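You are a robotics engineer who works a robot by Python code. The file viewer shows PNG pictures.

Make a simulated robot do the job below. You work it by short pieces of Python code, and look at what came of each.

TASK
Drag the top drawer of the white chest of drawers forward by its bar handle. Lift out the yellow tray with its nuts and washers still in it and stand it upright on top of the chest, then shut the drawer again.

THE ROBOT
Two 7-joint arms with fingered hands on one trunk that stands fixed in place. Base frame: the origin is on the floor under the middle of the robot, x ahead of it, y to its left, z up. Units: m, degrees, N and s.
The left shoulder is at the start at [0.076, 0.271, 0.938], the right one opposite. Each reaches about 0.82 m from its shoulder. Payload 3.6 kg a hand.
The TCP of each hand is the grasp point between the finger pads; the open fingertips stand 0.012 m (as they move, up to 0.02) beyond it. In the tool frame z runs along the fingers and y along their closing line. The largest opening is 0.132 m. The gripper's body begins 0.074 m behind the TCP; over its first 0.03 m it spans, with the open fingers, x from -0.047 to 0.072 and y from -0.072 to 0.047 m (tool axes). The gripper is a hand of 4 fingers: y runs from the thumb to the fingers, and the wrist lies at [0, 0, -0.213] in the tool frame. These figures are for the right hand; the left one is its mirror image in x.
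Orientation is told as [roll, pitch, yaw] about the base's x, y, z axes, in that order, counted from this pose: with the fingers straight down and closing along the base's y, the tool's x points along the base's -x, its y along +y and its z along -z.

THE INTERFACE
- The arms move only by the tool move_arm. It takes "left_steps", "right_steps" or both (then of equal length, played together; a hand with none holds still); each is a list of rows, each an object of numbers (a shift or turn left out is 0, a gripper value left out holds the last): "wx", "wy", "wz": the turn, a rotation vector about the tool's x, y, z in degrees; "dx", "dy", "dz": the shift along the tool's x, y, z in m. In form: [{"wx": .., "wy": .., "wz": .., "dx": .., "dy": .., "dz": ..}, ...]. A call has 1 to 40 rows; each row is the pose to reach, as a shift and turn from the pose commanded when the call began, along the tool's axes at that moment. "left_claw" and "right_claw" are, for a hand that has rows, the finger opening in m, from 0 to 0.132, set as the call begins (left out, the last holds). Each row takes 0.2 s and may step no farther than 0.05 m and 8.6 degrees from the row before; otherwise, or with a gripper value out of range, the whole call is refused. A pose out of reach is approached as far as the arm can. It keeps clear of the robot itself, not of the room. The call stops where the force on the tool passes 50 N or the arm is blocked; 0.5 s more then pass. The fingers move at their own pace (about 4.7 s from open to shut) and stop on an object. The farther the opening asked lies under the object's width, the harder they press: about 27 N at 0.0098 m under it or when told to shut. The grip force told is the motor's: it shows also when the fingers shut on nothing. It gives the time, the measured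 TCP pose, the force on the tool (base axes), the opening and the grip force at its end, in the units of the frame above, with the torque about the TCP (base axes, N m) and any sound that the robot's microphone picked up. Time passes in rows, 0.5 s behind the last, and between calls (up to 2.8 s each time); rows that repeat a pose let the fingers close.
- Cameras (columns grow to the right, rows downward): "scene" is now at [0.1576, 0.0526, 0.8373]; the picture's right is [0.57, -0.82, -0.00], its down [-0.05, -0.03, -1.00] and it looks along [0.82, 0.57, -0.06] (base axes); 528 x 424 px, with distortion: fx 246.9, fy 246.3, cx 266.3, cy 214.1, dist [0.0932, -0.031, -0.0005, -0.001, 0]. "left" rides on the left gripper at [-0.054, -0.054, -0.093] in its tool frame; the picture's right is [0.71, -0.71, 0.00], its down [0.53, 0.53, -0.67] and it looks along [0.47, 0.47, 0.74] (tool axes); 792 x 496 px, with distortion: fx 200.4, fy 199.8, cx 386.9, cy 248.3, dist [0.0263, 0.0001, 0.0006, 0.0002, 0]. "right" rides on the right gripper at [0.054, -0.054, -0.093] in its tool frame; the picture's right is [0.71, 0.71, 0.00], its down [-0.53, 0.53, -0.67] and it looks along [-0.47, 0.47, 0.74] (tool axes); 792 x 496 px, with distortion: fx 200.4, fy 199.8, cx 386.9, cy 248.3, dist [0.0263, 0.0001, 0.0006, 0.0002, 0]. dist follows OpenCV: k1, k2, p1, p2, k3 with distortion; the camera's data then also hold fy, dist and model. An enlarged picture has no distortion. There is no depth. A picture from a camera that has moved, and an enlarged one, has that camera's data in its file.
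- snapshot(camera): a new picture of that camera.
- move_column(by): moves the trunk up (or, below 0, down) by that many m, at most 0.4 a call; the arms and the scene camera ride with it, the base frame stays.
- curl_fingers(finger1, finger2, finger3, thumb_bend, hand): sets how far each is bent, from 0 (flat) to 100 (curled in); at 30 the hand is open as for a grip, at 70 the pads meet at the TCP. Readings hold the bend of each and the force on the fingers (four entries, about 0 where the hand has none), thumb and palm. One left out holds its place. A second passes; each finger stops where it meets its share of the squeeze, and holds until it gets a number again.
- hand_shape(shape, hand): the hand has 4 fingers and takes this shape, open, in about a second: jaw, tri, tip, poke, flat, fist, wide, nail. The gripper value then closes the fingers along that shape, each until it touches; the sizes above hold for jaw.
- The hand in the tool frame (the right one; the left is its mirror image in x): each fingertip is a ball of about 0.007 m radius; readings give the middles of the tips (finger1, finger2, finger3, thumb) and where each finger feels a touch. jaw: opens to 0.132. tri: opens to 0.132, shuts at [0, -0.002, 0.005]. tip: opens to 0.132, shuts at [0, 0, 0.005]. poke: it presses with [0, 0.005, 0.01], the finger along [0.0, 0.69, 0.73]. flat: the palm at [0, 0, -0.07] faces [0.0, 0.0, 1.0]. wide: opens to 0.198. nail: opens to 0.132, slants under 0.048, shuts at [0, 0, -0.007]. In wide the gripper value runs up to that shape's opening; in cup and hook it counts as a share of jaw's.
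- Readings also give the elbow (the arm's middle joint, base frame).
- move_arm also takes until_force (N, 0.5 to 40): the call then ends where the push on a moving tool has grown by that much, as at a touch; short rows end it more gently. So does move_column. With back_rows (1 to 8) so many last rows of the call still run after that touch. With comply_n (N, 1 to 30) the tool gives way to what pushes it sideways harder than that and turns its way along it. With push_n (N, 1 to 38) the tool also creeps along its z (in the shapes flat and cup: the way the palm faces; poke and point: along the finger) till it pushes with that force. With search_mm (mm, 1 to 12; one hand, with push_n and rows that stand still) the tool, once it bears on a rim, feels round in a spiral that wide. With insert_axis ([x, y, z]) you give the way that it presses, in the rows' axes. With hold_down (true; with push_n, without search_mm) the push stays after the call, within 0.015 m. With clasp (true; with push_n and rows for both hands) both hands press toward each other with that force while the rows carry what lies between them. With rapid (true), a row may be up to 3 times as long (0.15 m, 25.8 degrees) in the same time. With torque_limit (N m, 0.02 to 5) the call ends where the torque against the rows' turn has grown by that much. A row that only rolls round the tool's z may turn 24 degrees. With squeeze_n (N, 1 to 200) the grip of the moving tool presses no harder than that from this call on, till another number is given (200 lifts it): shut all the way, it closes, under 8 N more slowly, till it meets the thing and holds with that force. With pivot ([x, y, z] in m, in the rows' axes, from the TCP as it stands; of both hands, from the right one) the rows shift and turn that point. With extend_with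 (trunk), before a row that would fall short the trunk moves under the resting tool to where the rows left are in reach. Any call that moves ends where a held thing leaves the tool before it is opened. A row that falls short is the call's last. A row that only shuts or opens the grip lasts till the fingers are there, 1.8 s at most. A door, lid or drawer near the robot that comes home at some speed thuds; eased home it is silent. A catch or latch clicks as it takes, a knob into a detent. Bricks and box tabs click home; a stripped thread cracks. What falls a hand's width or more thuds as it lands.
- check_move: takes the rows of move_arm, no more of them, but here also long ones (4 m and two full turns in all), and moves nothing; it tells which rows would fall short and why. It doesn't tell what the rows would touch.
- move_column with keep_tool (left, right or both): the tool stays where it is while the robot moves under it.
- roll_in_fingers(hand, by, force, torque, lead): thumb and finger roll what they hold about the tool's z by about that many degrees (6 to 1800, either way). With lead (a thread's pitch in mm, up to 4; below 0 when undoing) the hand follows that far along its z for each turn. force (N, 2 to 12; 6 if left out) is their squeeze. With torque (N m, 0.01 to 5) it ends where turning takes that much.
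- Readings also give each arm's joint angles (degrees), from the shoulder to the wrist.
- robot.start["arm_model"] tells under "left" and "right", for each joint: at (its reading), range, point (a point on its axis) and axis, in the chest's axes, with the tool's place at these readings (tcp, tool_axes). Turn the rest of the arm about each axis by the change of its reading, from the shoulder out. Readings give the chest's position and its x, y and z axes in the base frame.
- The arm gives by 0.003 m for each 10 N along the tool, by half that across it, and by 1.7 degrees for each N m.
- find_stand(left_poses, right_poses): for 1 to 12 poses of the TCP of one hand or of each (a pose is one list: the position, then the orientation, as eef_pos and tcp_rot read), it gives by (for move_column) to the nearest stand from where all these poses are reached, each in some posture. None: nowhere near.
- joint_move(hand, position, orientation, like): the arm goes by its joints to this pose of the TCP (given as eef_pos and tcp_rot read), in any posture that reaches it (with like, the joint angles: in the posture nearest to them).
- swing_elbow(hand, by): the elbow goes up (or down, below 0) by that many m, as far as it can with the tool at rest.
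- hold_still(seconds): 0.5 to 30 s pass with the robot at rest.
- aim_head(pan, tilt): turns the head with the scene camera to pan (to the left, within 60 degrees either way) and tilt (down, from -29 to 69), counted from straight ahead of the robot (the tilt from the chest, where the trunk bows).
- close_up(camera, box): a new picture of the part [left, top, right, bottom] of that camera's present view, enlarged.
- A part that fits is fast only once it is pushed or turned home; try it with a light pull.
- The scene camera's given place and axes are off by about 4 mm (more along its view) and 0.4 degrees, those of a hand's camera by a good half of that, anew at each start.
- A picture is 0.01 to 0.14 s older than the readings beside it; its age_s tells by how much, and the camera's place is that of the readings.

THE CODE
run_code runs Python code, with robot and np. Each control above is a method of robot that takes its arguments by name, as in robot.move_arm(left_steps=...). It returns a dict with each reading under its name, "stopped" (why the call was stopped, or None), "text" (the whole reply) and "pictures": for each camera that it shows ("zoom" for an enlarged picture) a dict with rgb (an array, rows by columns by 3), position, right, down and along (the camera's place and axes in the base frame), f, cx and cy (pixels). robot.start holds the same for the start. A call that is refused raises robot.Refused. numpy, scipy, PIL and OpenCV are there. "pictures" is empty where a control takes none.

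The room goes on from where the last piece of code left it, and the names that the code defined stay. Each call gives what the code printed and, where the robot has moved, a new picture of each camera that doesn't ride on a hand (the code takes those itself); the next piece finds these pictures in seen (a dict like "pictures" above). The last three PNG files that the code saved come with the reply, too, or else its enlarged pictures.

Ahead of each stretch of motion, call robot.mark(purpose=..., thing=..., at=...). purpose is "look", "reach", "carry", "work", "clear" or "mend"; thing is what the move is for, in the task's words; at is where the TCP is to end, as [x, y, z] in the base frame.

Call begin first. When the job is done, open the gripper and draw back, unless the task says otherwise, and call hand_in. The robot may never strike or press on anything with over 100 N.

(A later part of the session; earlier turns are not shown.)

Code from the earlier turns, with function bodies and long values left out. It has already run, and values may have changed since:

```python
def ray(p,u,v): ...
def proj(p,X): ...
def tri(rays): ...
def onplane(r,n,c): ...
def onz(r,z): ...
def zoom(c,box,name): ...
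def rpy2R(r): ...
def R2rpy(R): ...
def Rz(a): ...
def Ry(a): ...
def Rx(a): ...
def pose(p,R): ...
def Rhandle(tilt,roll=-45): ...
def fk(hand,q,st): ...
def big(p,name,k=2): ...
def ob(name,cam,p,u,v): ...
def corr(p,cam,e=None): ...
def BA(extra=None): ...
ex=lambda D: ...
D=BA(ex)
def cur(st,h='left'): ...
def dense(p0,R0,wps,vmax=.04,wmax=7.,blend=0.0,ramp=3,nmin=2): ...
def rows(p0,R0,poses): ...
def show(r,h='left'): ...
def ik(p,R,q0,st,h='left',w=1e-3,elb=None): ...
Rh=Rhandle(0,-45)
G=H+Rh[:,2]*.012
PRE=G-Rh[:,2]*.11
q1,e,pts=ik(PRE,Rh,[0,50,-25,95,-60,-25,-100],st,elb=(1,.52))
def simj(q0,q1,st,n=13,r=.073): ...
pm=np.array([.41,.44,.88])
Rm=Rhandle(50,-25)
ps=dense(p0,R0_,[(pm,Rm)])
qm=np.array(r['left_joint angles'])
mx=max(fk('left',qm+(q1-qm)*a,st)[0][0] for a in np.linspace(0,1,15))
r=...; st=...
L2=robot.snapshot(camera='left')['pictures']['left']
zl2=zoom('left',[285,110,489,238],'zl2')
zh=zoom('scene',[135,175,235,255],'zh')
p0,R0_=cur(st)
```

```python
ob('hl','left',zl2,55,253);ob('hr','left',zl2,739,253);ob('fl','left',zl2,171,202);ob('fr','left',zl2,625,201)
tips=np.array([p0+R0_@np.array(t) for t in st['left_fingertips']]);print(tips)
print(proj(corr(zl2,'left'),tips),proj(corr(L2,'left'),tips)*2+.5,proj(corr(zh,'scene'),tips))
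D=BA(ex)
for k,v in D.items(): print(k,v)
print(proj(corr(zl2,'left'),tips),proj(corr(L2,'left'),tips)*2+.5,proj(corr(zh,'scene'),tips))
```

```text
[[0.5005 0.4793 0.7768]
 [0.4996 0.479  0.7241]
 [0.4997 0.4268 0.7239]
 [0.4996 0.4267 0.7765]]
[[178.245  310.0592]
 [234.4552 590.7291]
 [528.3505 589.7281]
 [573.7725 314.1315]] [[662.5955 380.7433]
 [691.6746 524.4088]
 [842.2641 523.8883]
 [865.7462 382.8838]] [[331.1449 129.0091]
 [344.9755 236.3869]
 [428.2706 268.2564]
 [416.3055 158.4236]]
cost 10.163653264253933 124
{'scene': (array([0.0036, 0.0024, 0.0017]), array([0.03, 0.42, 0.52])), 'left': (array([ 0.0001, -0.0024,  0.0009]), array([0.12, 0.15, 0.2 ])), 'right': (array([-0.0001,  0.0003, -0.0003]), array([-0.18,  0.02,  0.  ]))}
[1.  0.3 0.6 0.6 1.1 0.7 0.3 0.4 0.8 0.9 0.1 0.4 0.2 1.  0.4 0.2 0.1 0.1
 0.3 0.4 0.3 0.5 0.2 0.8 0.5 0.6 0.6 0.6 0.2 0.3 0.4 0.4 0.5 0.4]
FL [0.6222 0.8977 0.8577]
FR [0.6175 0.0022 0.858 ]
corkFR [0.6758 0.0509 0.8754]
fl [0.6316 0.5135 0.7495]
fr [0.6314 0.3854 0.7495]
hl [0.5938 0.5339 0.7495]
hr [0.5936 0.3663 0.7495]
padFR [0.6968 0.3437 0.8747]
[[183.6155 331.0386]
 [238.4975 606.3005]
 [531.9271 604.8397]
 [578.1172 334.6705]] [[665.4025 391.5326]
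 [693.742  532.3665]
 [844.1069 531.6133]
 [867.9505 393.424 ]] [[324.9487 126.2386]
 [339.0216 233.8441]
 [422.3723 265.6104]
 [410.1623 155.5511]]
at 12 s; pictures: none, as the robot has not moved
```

```python
H=np.array([.5937,.4501,.7495]);G=H+[.008,0,0]
robot.mark(purpose="reach",thing="bar handle of the top drawer",at=[float(x) for x in G])
p0,R0_=PRE,Rh
ps=dense(p0,R0_,[(G,Rh)],vmax=.022)
r=robot.move_arm(left_steps=rows(p0,R0_,ps),left_claw=0.045);st=r;show(r)
if r['stopped'] is None and np.linalg.norm(r['left_ft_force'])<4:
    r=robot.move_arm(left_steps=[{'dx':0.0}],left_claw=0.0);st=r;show(r)
L3=robot.snapshot(camera='left')['pictures']['left'];big(L3,'L3')
zh=zoom('scene',[180,160,280,240],'zh')
```

```text
time: 13.6
left_eef_pos: [0.6033, 0.4493, 0.7508]
left_tcp_rot: [-89.8, -45.0, 89.6]
left_ft_force: [-1.1, -0.4, 0.3]
left_moment: [0.01, 0.01, 0.02]
left_gripper_width: 0.0442
left_gripper_force: 0.0
left_shape: jaw
left_bend: [57.0, 57.0, 56.0, 57.0]
left_finger forces: [0.0, 0.0, 0.0, 0.1, 0.0, 0.0]
left_fingertips: [[-0.0295, -0.0001, 0.0057], [0.0005, 0.0287, 0.0055], [0.0294, 0.0, 0.0054], [-0.0002, -0.0291, 0.0052]]
left_joint angles: [18.8, 45.9, -37.0, 68.9, -98.3, -28.8, -70.8]
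left_elbow: [0.1379, 0.4888, 0.8941]
left joints allow a turn about the tool's z of: [140.0, -240.0]
trunk travel left (down, up): [-0.382, 0.294]
chest position: [0.0111, 0.0002, 1.1038]
chest axes: [[0.9989, -0.0001, -0.0469], [0.0001, 1.0, 0.0], [0.0469, 0.0, 0.9989]]
head pan, tilt: [35.0, 26.9]
time: 15.7
left_eef_pos: [0.6048, 0.4482, 0.7503]
left_tcp_rot: [-90.0, -45.0, 89.8]
left_ft_force: [2.0, -1.6, 2.5]
left_mean force: [0.27, -0.09, 0.38]
left_moment: [0.0, 0.03, 0.02]
left_gripper_width: 0.0037
left_gripper_force: 2.8
left_shape: jaw
left_bend: [71.0, 70.0, 71.0, 68.0]
left_finger forces: [0.0, 0.0, 0.0, 0.1, 0.1, 0.1]
left_fingertips: [[-0.0055, 0.0, 0.0035], [0.0, 0.0065, 0.0043], [0.0045, -0.0003, 0.004], [0.0008, -0.0069, 0.0021]]
left_joint angles: [19.1, 45.8, -36.9, 68.8, -98.2, -28.7, -70.8]
left_elbow: [0.1402, 0.4871, 0.8954]
left joints allow a turn about the tool's z of: [140.0, -240.0]
trunk travel left (down, up): [-0.382, 0.294]
chest position: [0.011, -0.0, 1.1038]
chest axes: [[0.9989, 0.0, -0.0468], [0.0, 1.0, 0.0002], [0.0468, -0.0002, 0.9989]]
head pan, tilt: [35.0, 26.9]
zh (425, 528, 3) {'position': array([0.1532, 0.053 , 1.007 ]), 'right': array([ 0.573 , -0.8195, -0.0006]), 'down': array([-0.3719, -0.2594, -0.8913]), 'along': array([ 0.7303,  0.511 , -0.4534]), 'f': 1312.4, 'cx': 454.2, 'cy': 286.9, 'age_s': 0.028}
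at 16 s; pictures: scene, L3.png, zh.png
```

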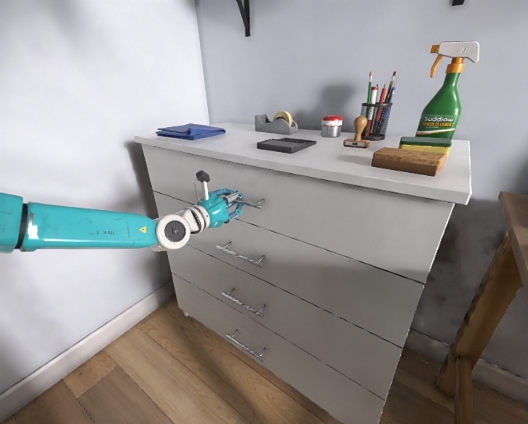

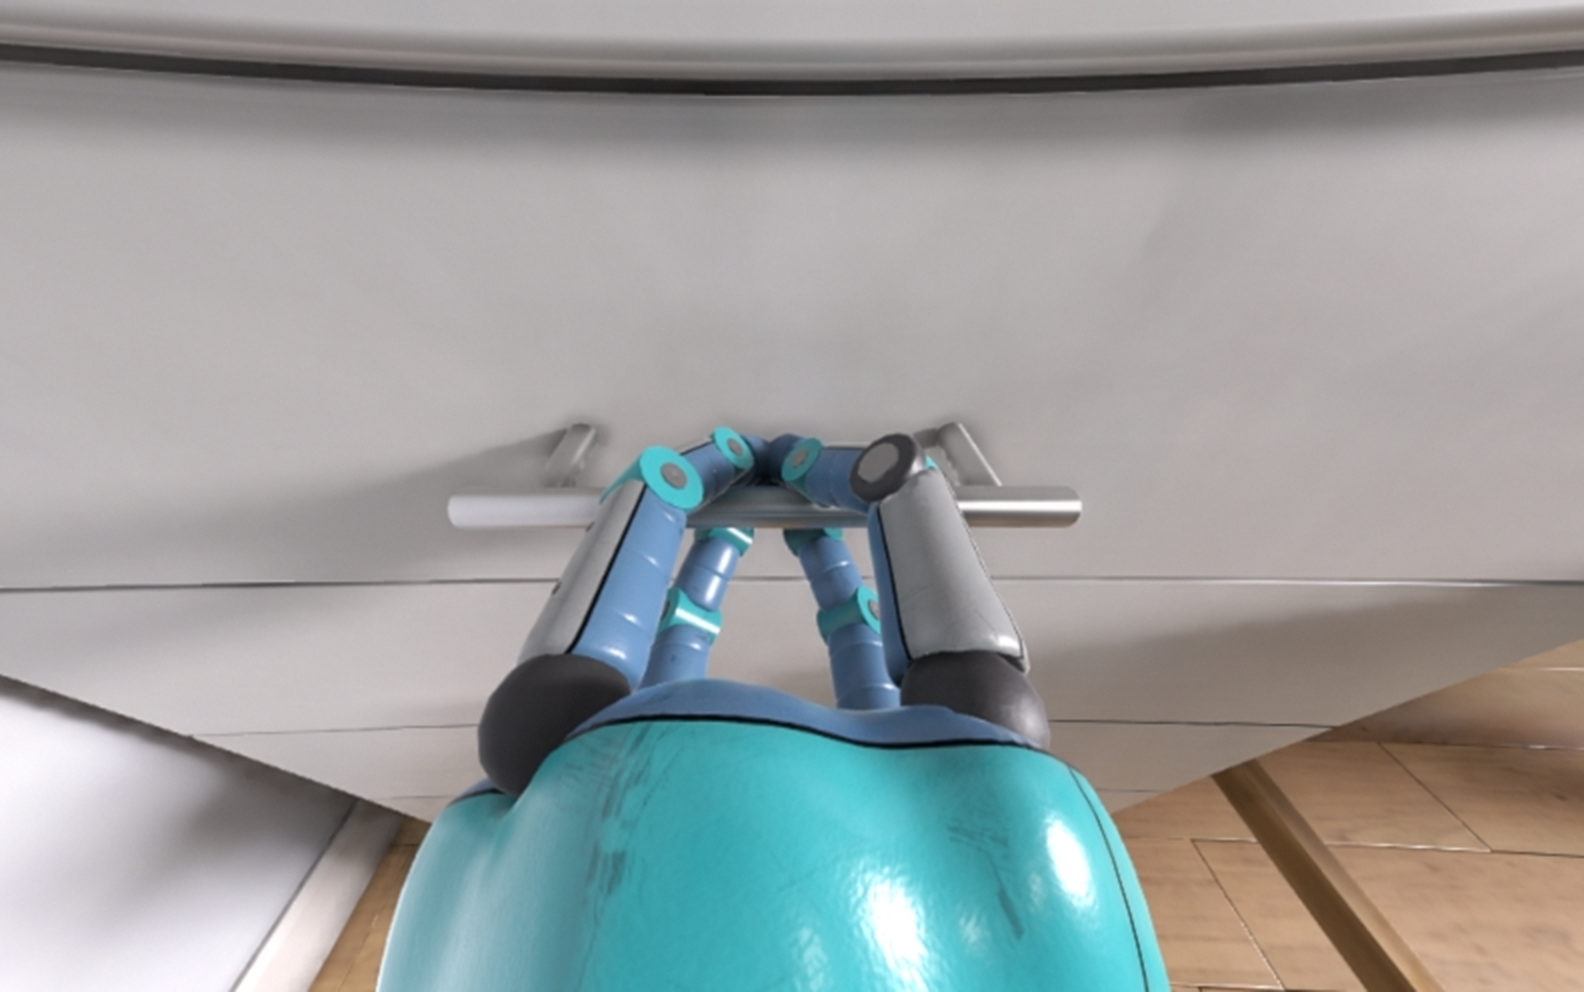

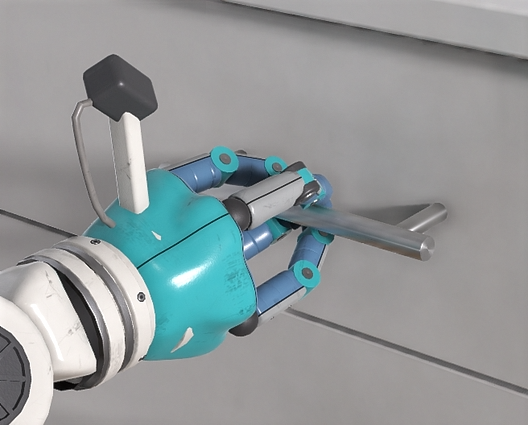

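```python
P1=G-[.22,0,0]
robot.mark(purpose="work",thing="top drawer, by its bar handle",at=[float(x) for x in P1])
ps=dense(G,Rh,[(P1,Rh)],vmax=.014,ramp=7)
print(len(ps))
r=robot.move_arm(left_steps=rows(G,Rh,ps));st=r;show(r)
L4=robot.snapshot(camera='left')['pictures']['left'];big(L4,'L4')
R4=robot.snapshot(camera='right')['pictures']['right'];big(R4,'R4')
S4=robot.snapshot(camera='scene')['pictures']['scene'];big(S4,'S4',3)
```

```text
22
time: 20.5
left_eef_pos: [0.385, 0.45, 0.7511]
left_tcp_rot: [-90.0, -44.9, 90.1]
left_ft_force: [4.9, -1.9, 4.1]
left_moment: [-0.01, 0.02, 0.02]
left_gripper_width: 0.0044
left_gripper_force: 26.6
left_shape: jaw
left_bend: [72.0, 71.0, 72.0, 68.0]
left_finger forces: [0.0, 0.1, 0.1, 0.0, 0.0, 0.0]
left_fingertips: [[-0.0039, 0.0002, 0.0035], [0.0, 0.0065, 0.0043], [0.0036, 0.0004, 0.0039], [0.0004, -0.0062, 0.0029]]
left_joint angles: [-18.0, 57.8, -30.2, 103.3, -98.0, -43.1, -78.6]
left_elbow: [-0.0383, 0.536, 0.9353]
left joints allow a turn about the tool's z of: [130.0, -250.0]
trunk travel left (down, up): [-0.382, 0.294]
chest position: [0.0109, -0.0001, 1.1038]
chest axes: [[0.9989, 0.0, -0.0468], [0.0, 1.0, 0.0003], [0.0468, -0.0003, 0.9989]]
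head pan, tilt: [35.0, 26.9]
at 20 s; pictures: scene, L4.png, R4.png, S4.png
```

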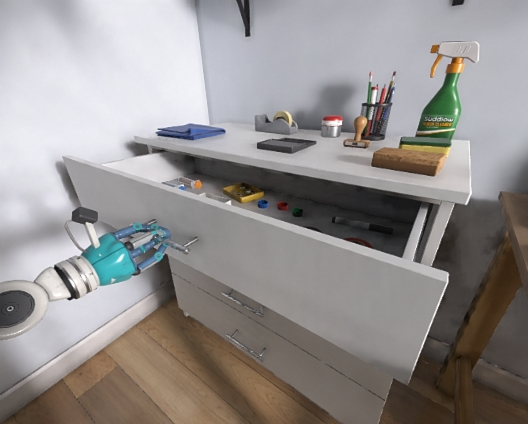

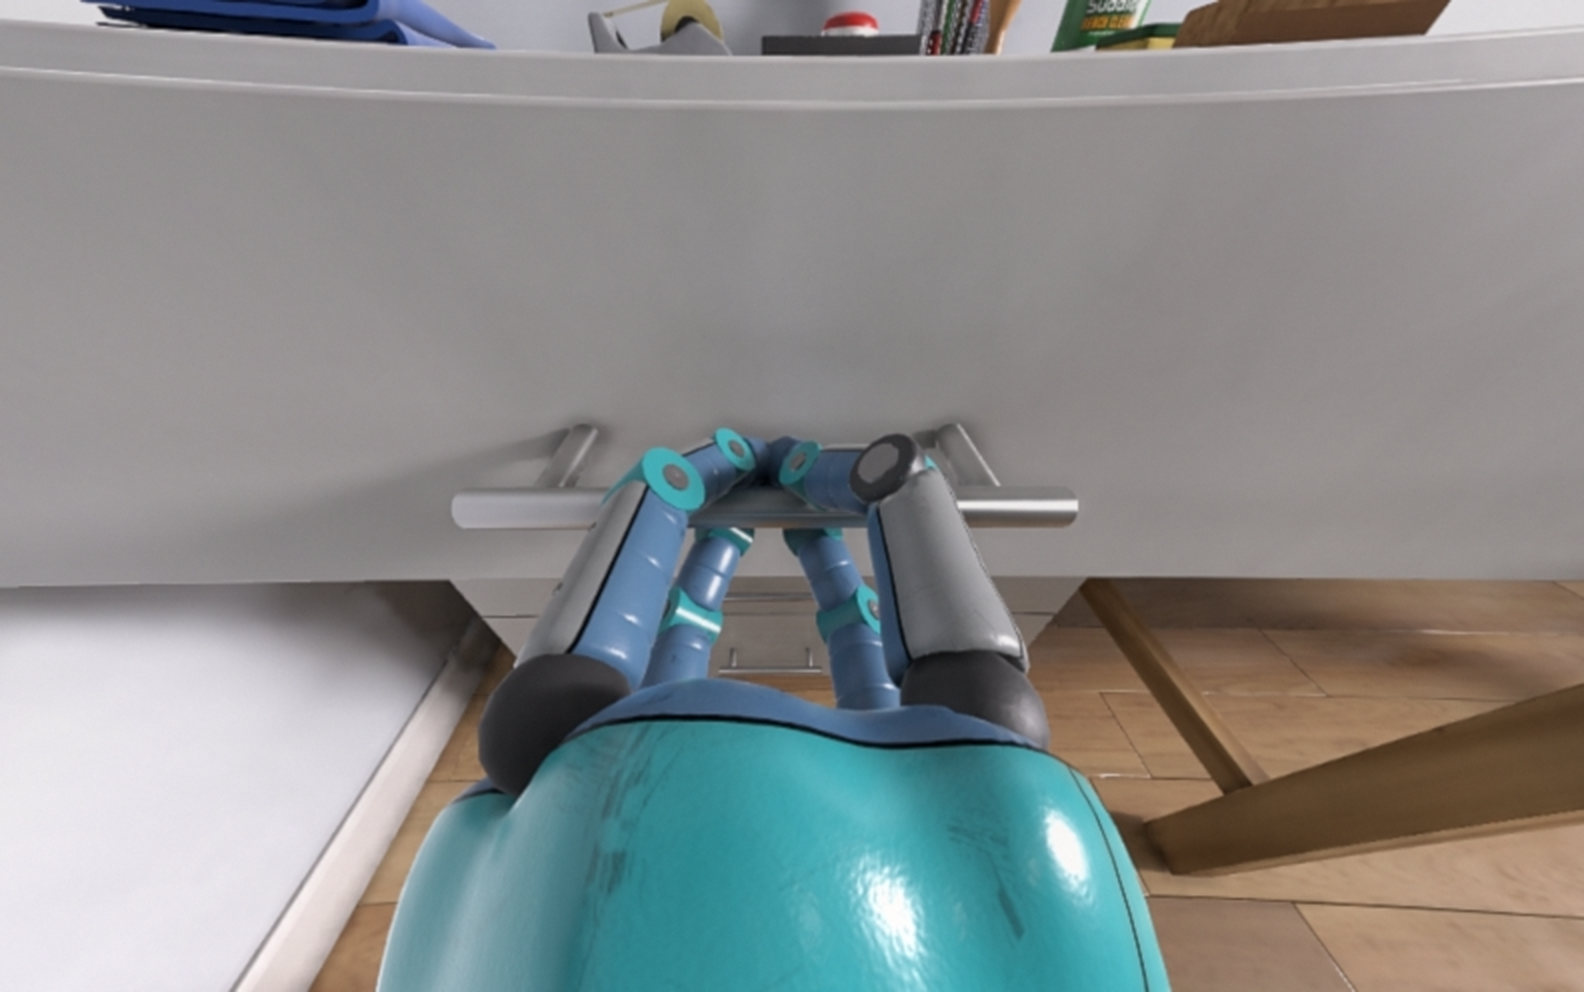

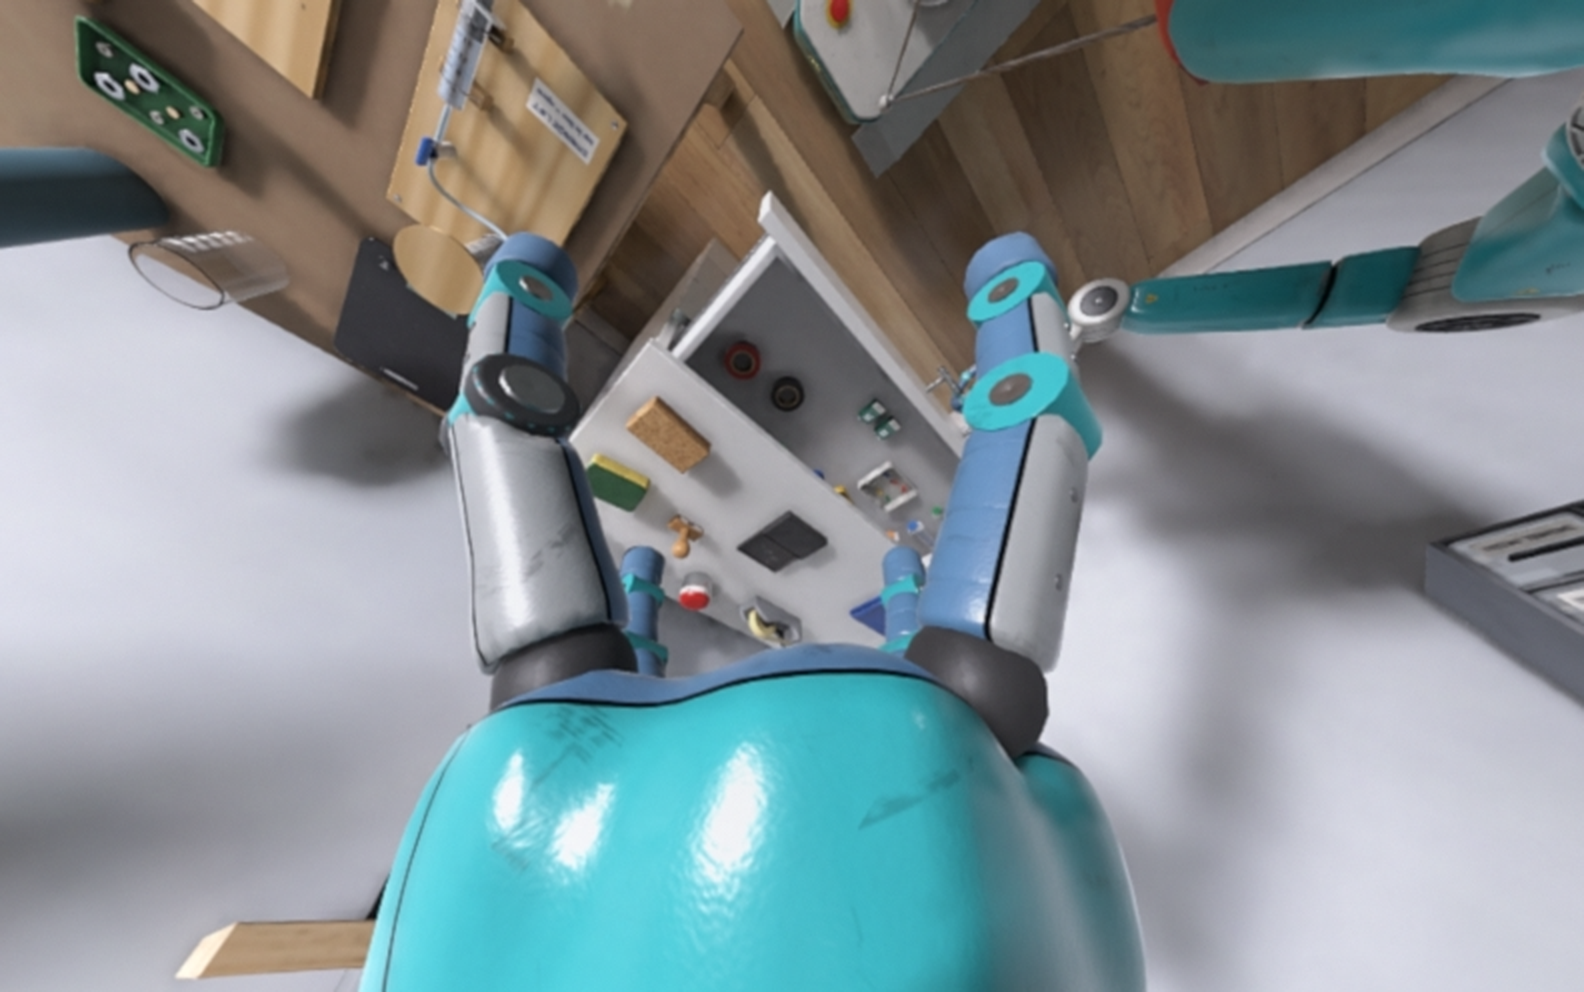

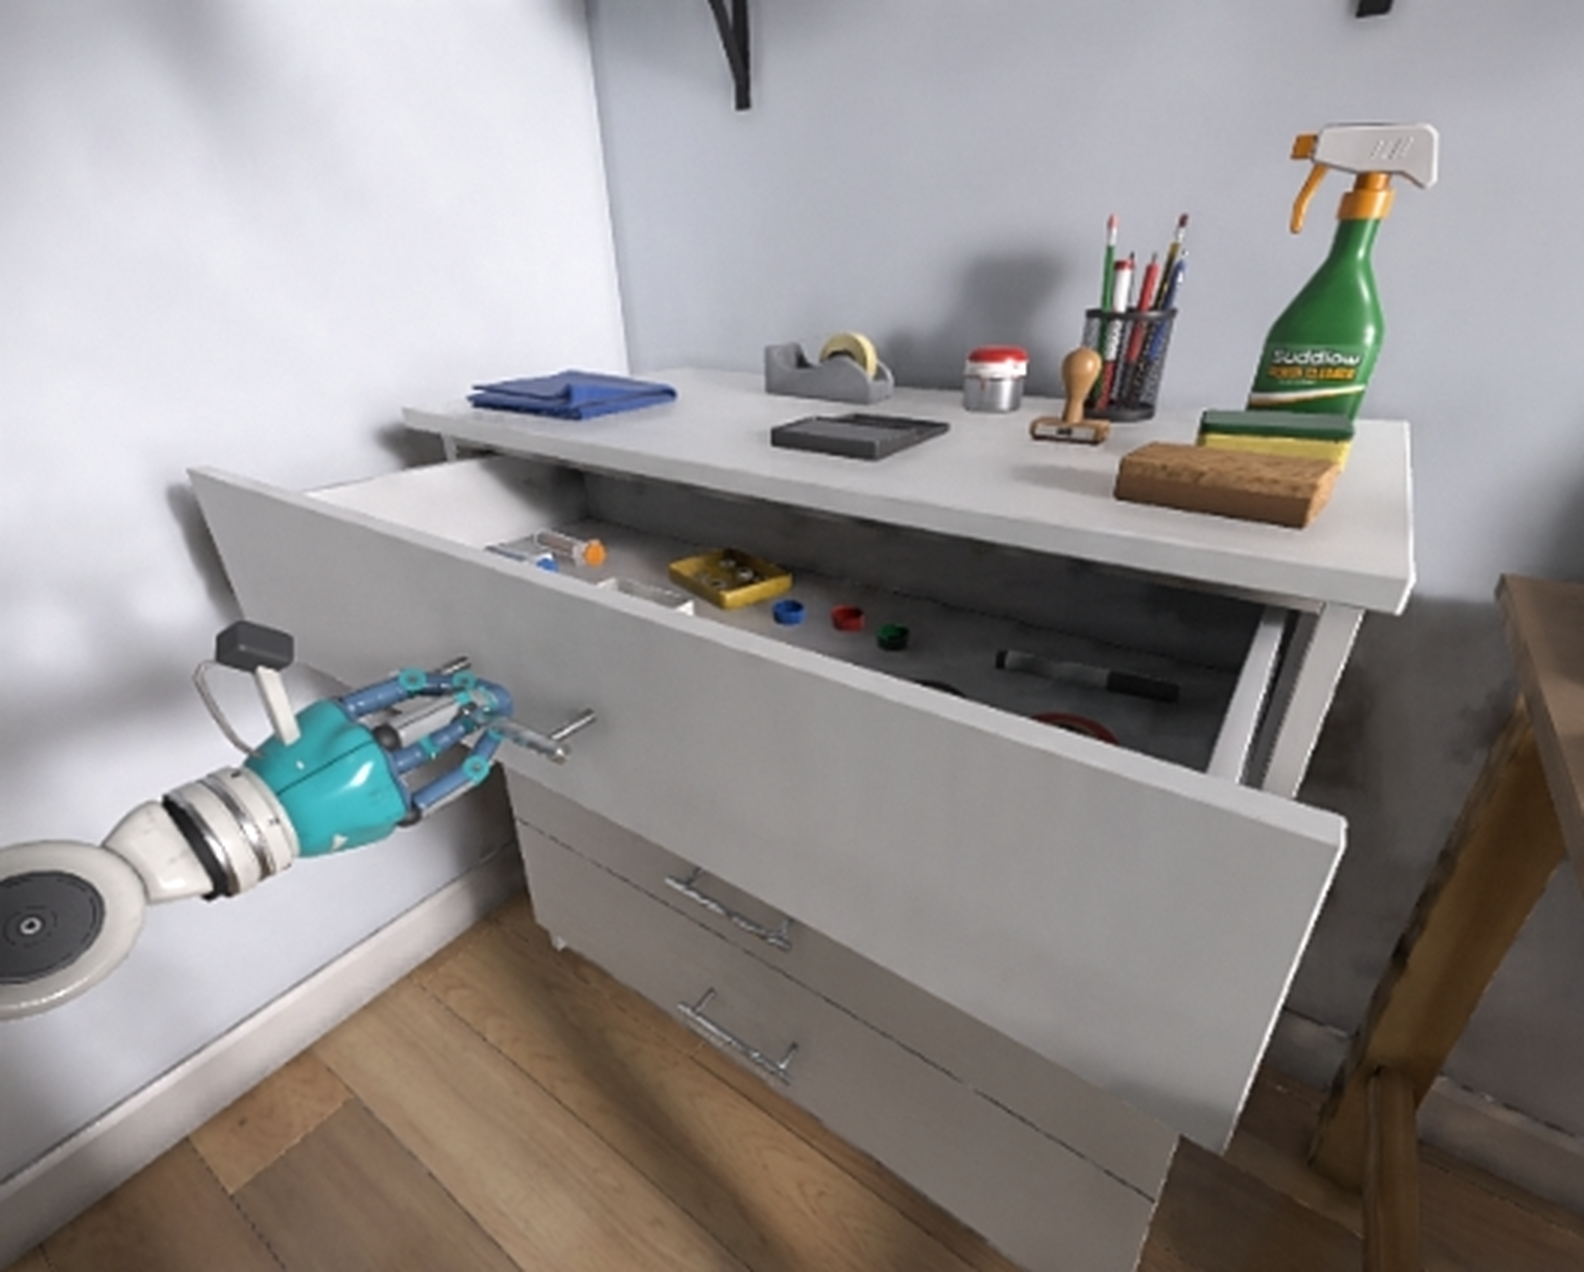

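```python
zy4=zoom('scene',[200,160,288,230],'zy4')
zr4=zoom('right',[355,185,487,268],'zr4')
```

```text
zy4 (425, 528, 3) {'position': array([0.1532, 0.0528, 1.007 ]), 'right': array([ 0.5731, -0.8195, -0.0007]), 'down': array([-0.3719, -0.2593, -0.8913]), 'along': array([ 0.7303,  0.511 , -0.4533]), 'f': 1490.4, 'cx': 396.9, 'cy': 327.0, 'age_s': 0.034}
zr4 (498, 792, 3) {'position': array([ 0.3656, -0.0291,  1.374 ]), 'right': array([-0.7076,  0.7066,  0.0021]), 'down': array([0.5244, 0.5232, 0.6717]), 'along': array([ 0.4735,  0.4764, -0.7409]), 'f': 1202.1, 'cx': 193.3, 'cy': 379.9, 'age_s': 0.034}
at 20 s; pictures: zy4.png, zr4.png
```

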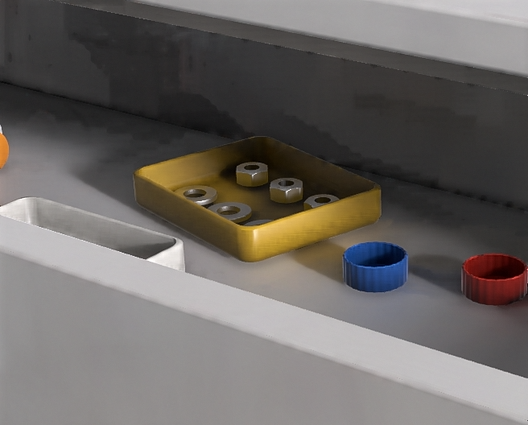

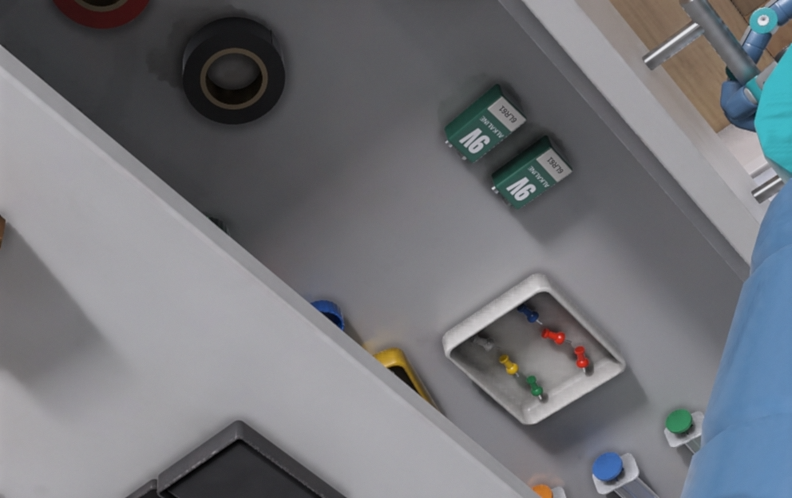

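```python
cs=corr(zy4,'scene');cr=corr(zr4,'right')
X,e=tri([ray(cs,248,228),ray(cr,392,362)]);print(X,e)
print('white',tri([ray(cs,178,240),ray(cr,447,347)]),tri([ray(cs,30,198),ray(cr,528,421)]))
for uv in ((135,172),(248,228),(380,187),(258,137)): print(onz(ray(cs,*uv),X[2]))
print(onplane(ray(cs,249,262),[1,0,0],X[0]))
```

```text
[0.674  0.4924 0.7138] [0.0028, 0.0028]
white (array([0.6346, 0.5036, 0.7194]), [0.0018, 0.0018]) (array([0.6374, 0.6089, 0.7169]), [0.0008, 0.0008])
[0.7007 0.5966 0.7138]
[0.6748 0.4963 0.7138]
[0.7561 0.4733 0.7138]
[0.7812 0.5763 0.7138]
[0.674  0.4962 0.6956]
at 20 s; pictures: none, as the robot has not moved
```

```python
c4=corr(S4,'scene')
print([onz(ray(cs,*uv),.695) for uv in ((0,82),(200,130),(500,203))])
print('front top', onplane(ray(c4,1340/3,838/3),[1,0,0],.6315-.219),onplane(ray(c4,189/3,470/3),[1,0,0],.6315-.219))
for d in (.12,.15,.18,.22):
    w=[(P1-[x,0,0],Rh) for x in np.arange(.01,d+.001,.01)]
    print(d,robot.check_move(left_steps=rows(P1,Rh,w))['text'].split('\n')[0])
zq=zoom('scene',[370,180,470,280],'zq')
```

```text
[array([0.8106, 0.8268, 0.695 ]), array([0.8117, 0.6485, 0.695 ]), array([0.8118, 0.4324, 0.695 ])]
front top [0.4125 0.0156 0.8343] [0.4125 0.8755 0.8326]
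0.12 every row is in reach
0.15 every row is in reach
0.18 every row is in reach
0.22 every row is in reach
zq (425, 528, 3) {'position': array([0.1532, 0.0528, 1.007 ]), 'right': array([ 0.5731, -0.8195, -0.0007]), 'down': array([-0.3719, -0.2593, -0.8913]), 'along': array([ 0.7303,  0.511 , -0.4533]), 'f': 1065.6, 'cx': -376.9, 'cy': 145.0, 'age_s': 0.034}
at 20 s; pictures: scene, zq.png
```

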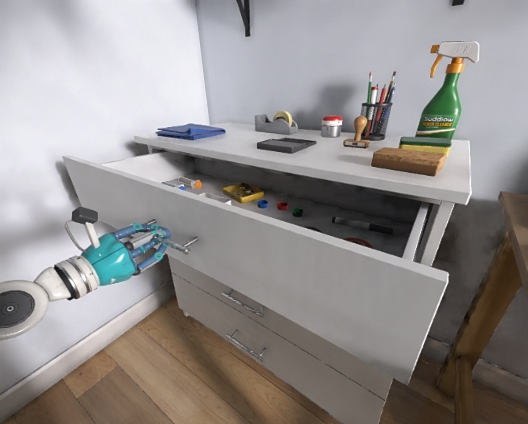

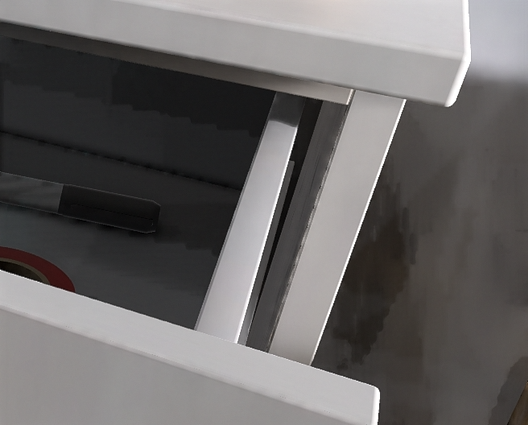

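```python
P2=P1-[.145,0,0]
robot.mark(purpose="work",thing="top drawer, by its bar handle",at=[float(x) for x in P2])
ps=dense(P1,Rh,[(P2,Rh)],vmax=.005,ramp=1)
r=robot.move_arm(left_steps=rows(P1,Rh,ps),until_force=10);st=r;show(r)
R5=robot.snapshot(camera='right')['pictures']['right']
S5=robot.snapshot(camera='scene')['pictures']['scene'];big(S5,'S5',3)
zr5=zoom('right',[355,130,535,290],'zr5')
```

```text
time: 26.9
left_eef_pos: [0.2516, 0.4497, 0.751]
left_tcp_rot: [-90.2, -44.9, 90.0]
left_ft_force: [5.0, -0.2, 0.2]
left_moment: [0.01, -0.01, 0.04]
left_gripper_width: 0.0045
left_gripper_force: 26.8
left_shape: jaw
left_bend: [72.0, 71.0, 72.0, 68.0]
left_finger forces: [0.1, 0.1, 0.0, 0.1, 0.0, 0.0]
left_fingertips: [[-0.0039, 0.0002, 0.0035], [0.0, 0.0065, 0.0043], [0.0036, 0.0004, 0.0039], [0.0004, -0.0062, 0.0029]]
left_joint angles: [-37.0, 62.4, -32.2, 109.5, -109.4, -58.0, -72.5]
left_elbow: [-0.1056, 0.5424, 0.984]
left joints allow a turn about the tool's z of: [130.0, -250.0]
trunk travel left (down, up): [-0.382, 0.294]
chest position: [0.0114, 0.0001, 1.1038]
chest axes: [[0.9989, 0.0, -0.0473], [0.0, 1.0, 0.0001], [0.0473, -0.0001, 0.9989]]
head pan, tilt: [35.0, 26.9]
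stopped in row 29 (left hand): the force on the tool changed by as much as was asked; the commanded pose now lies on the row's line, as far along as the tool got
zr5 (498, 792, 3) {'position': array([ 0.3661, -0.0288,  1.3738]), 'right': array([-0.7076,  0.7066,  0.0022]), 'down': array([0.5246, 0.5234, 0.6714]), 'along': array([ 0.4732,  0.4762, -0.7411]), 'f': 626.3, 'cx': 217.6, 'cy': 367.6, 'age_s': 0.041}
at 27 s; pictures: scene, S5.png, zr5.png
```

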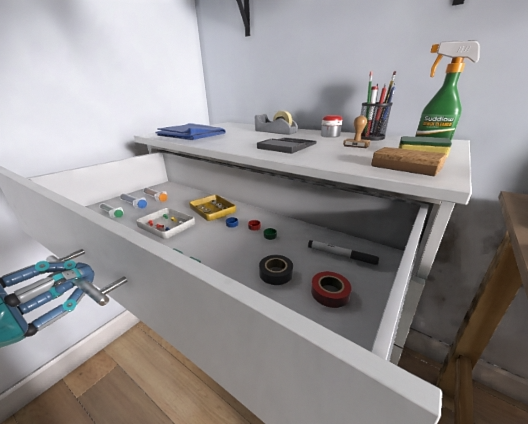

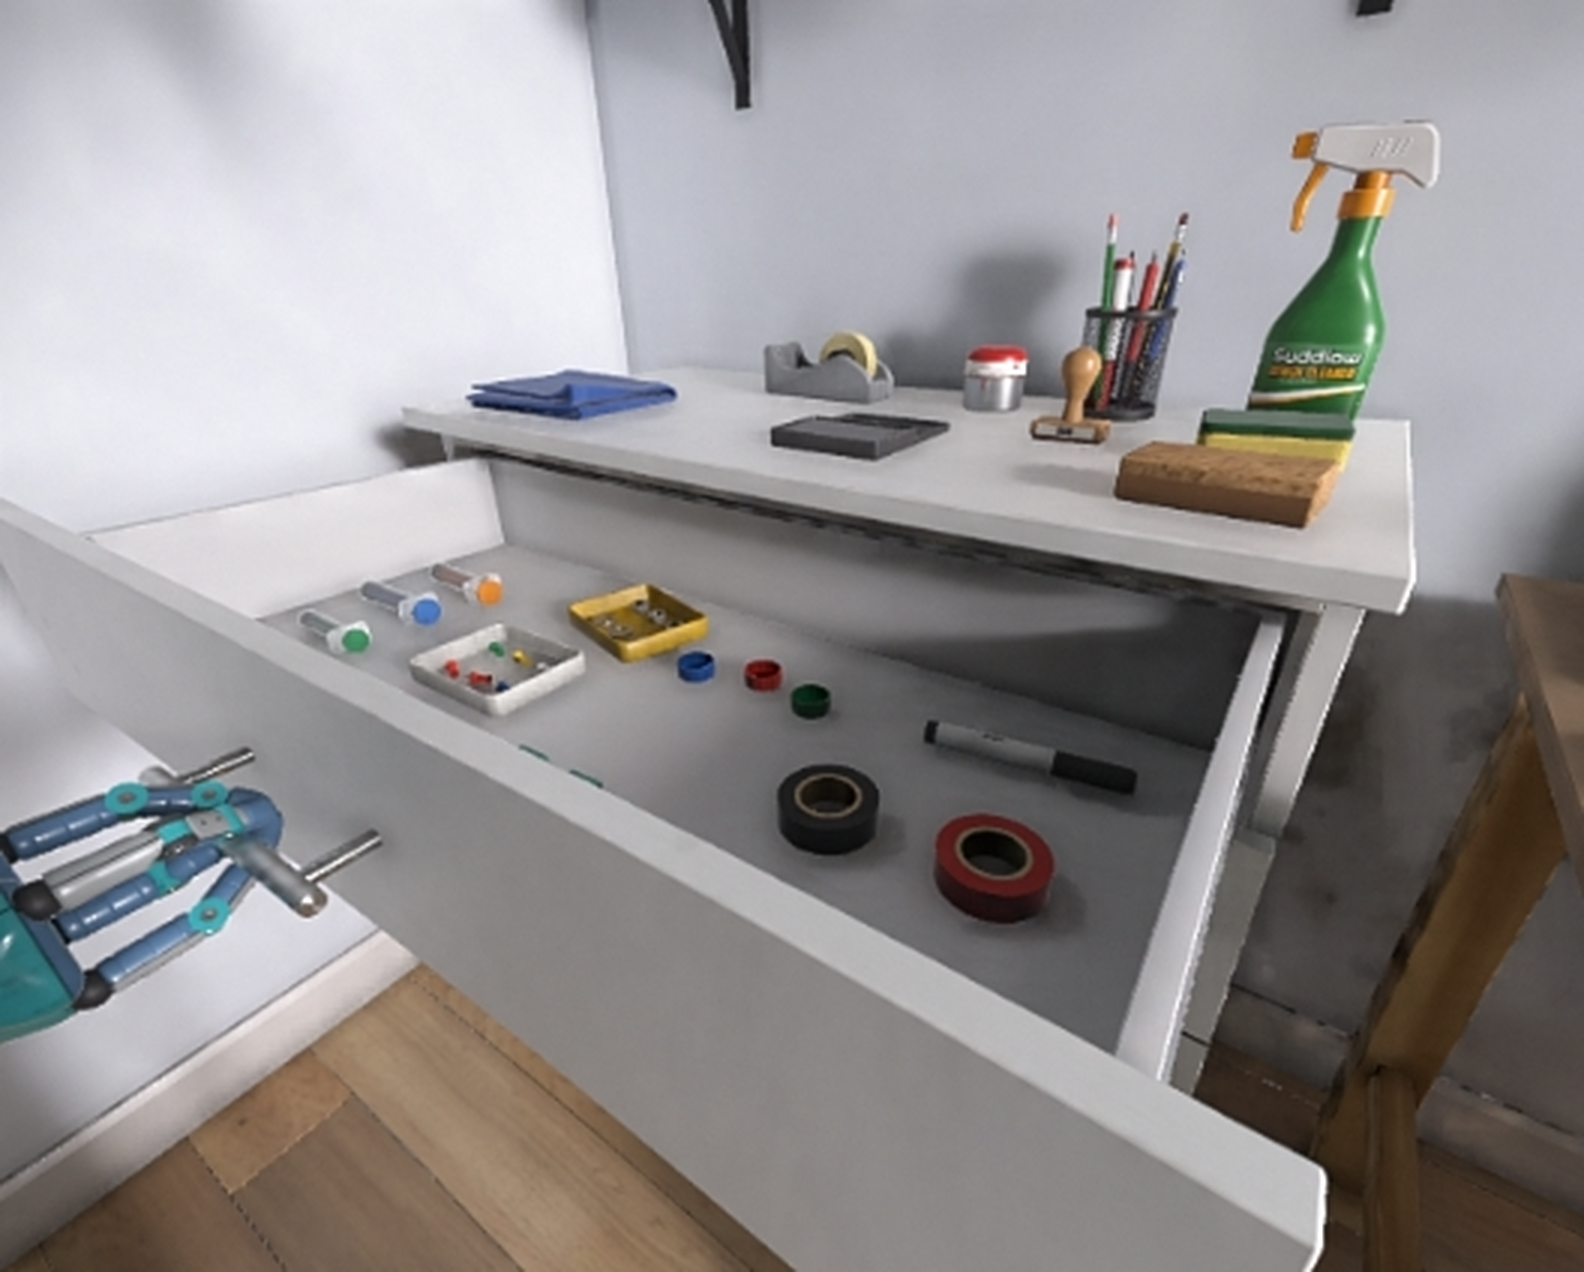

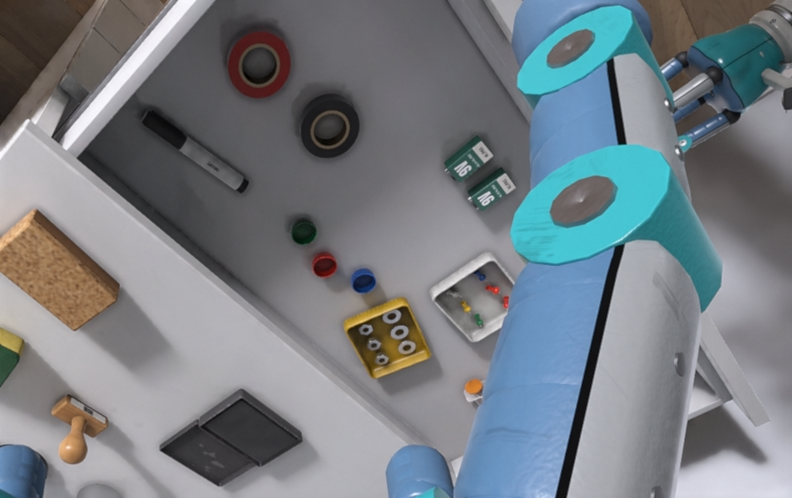

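```python
zy5=zoom('scene',[165,172,253,242],'zy5')
c=proj(corr(R5,'right'),[.59,.535,.71])[0];print(c)
zr5b=zoom('right',[int(c[0]-44),int(c[1]-28),int(c[0]+44),int(c[1]+28)],'zr5b')
big(zy5,'zy5',3);big(zr5b,'zr5b',2)
```

```text
zy5 (425, 528, 3) {'position': array([0.1535, 0.0531, 1.0069]), 'right': array([ 0.573 , -0.8195, -0.0007]), 'down': array([-0.3723, -0.2595, -0.8911]), 'along': array([ 0.7301,  0.5109, -0.4538]), 'f': 1498.2, 'cx': 606.6, 'cy': 255.2, 'age_s': 0.042}
[442.1156 239.9481]
zr5b (498, 792, 3) {'position': array([ 0.3661, -0.0288,  1.3738]), 'right': array([-0.7076,  0.7066,  0.0022]), 'down': array([0.5246, 0.5234, 0.6714]), 'along': array([ 0.4732,  0.4762, -0.7411]), 'f': 1776.6, 'cx': -89.6, 'cy': 331.5, 'age_s': 0.041}
at 27 s; pictures: zy5.png, zr5b.png
```

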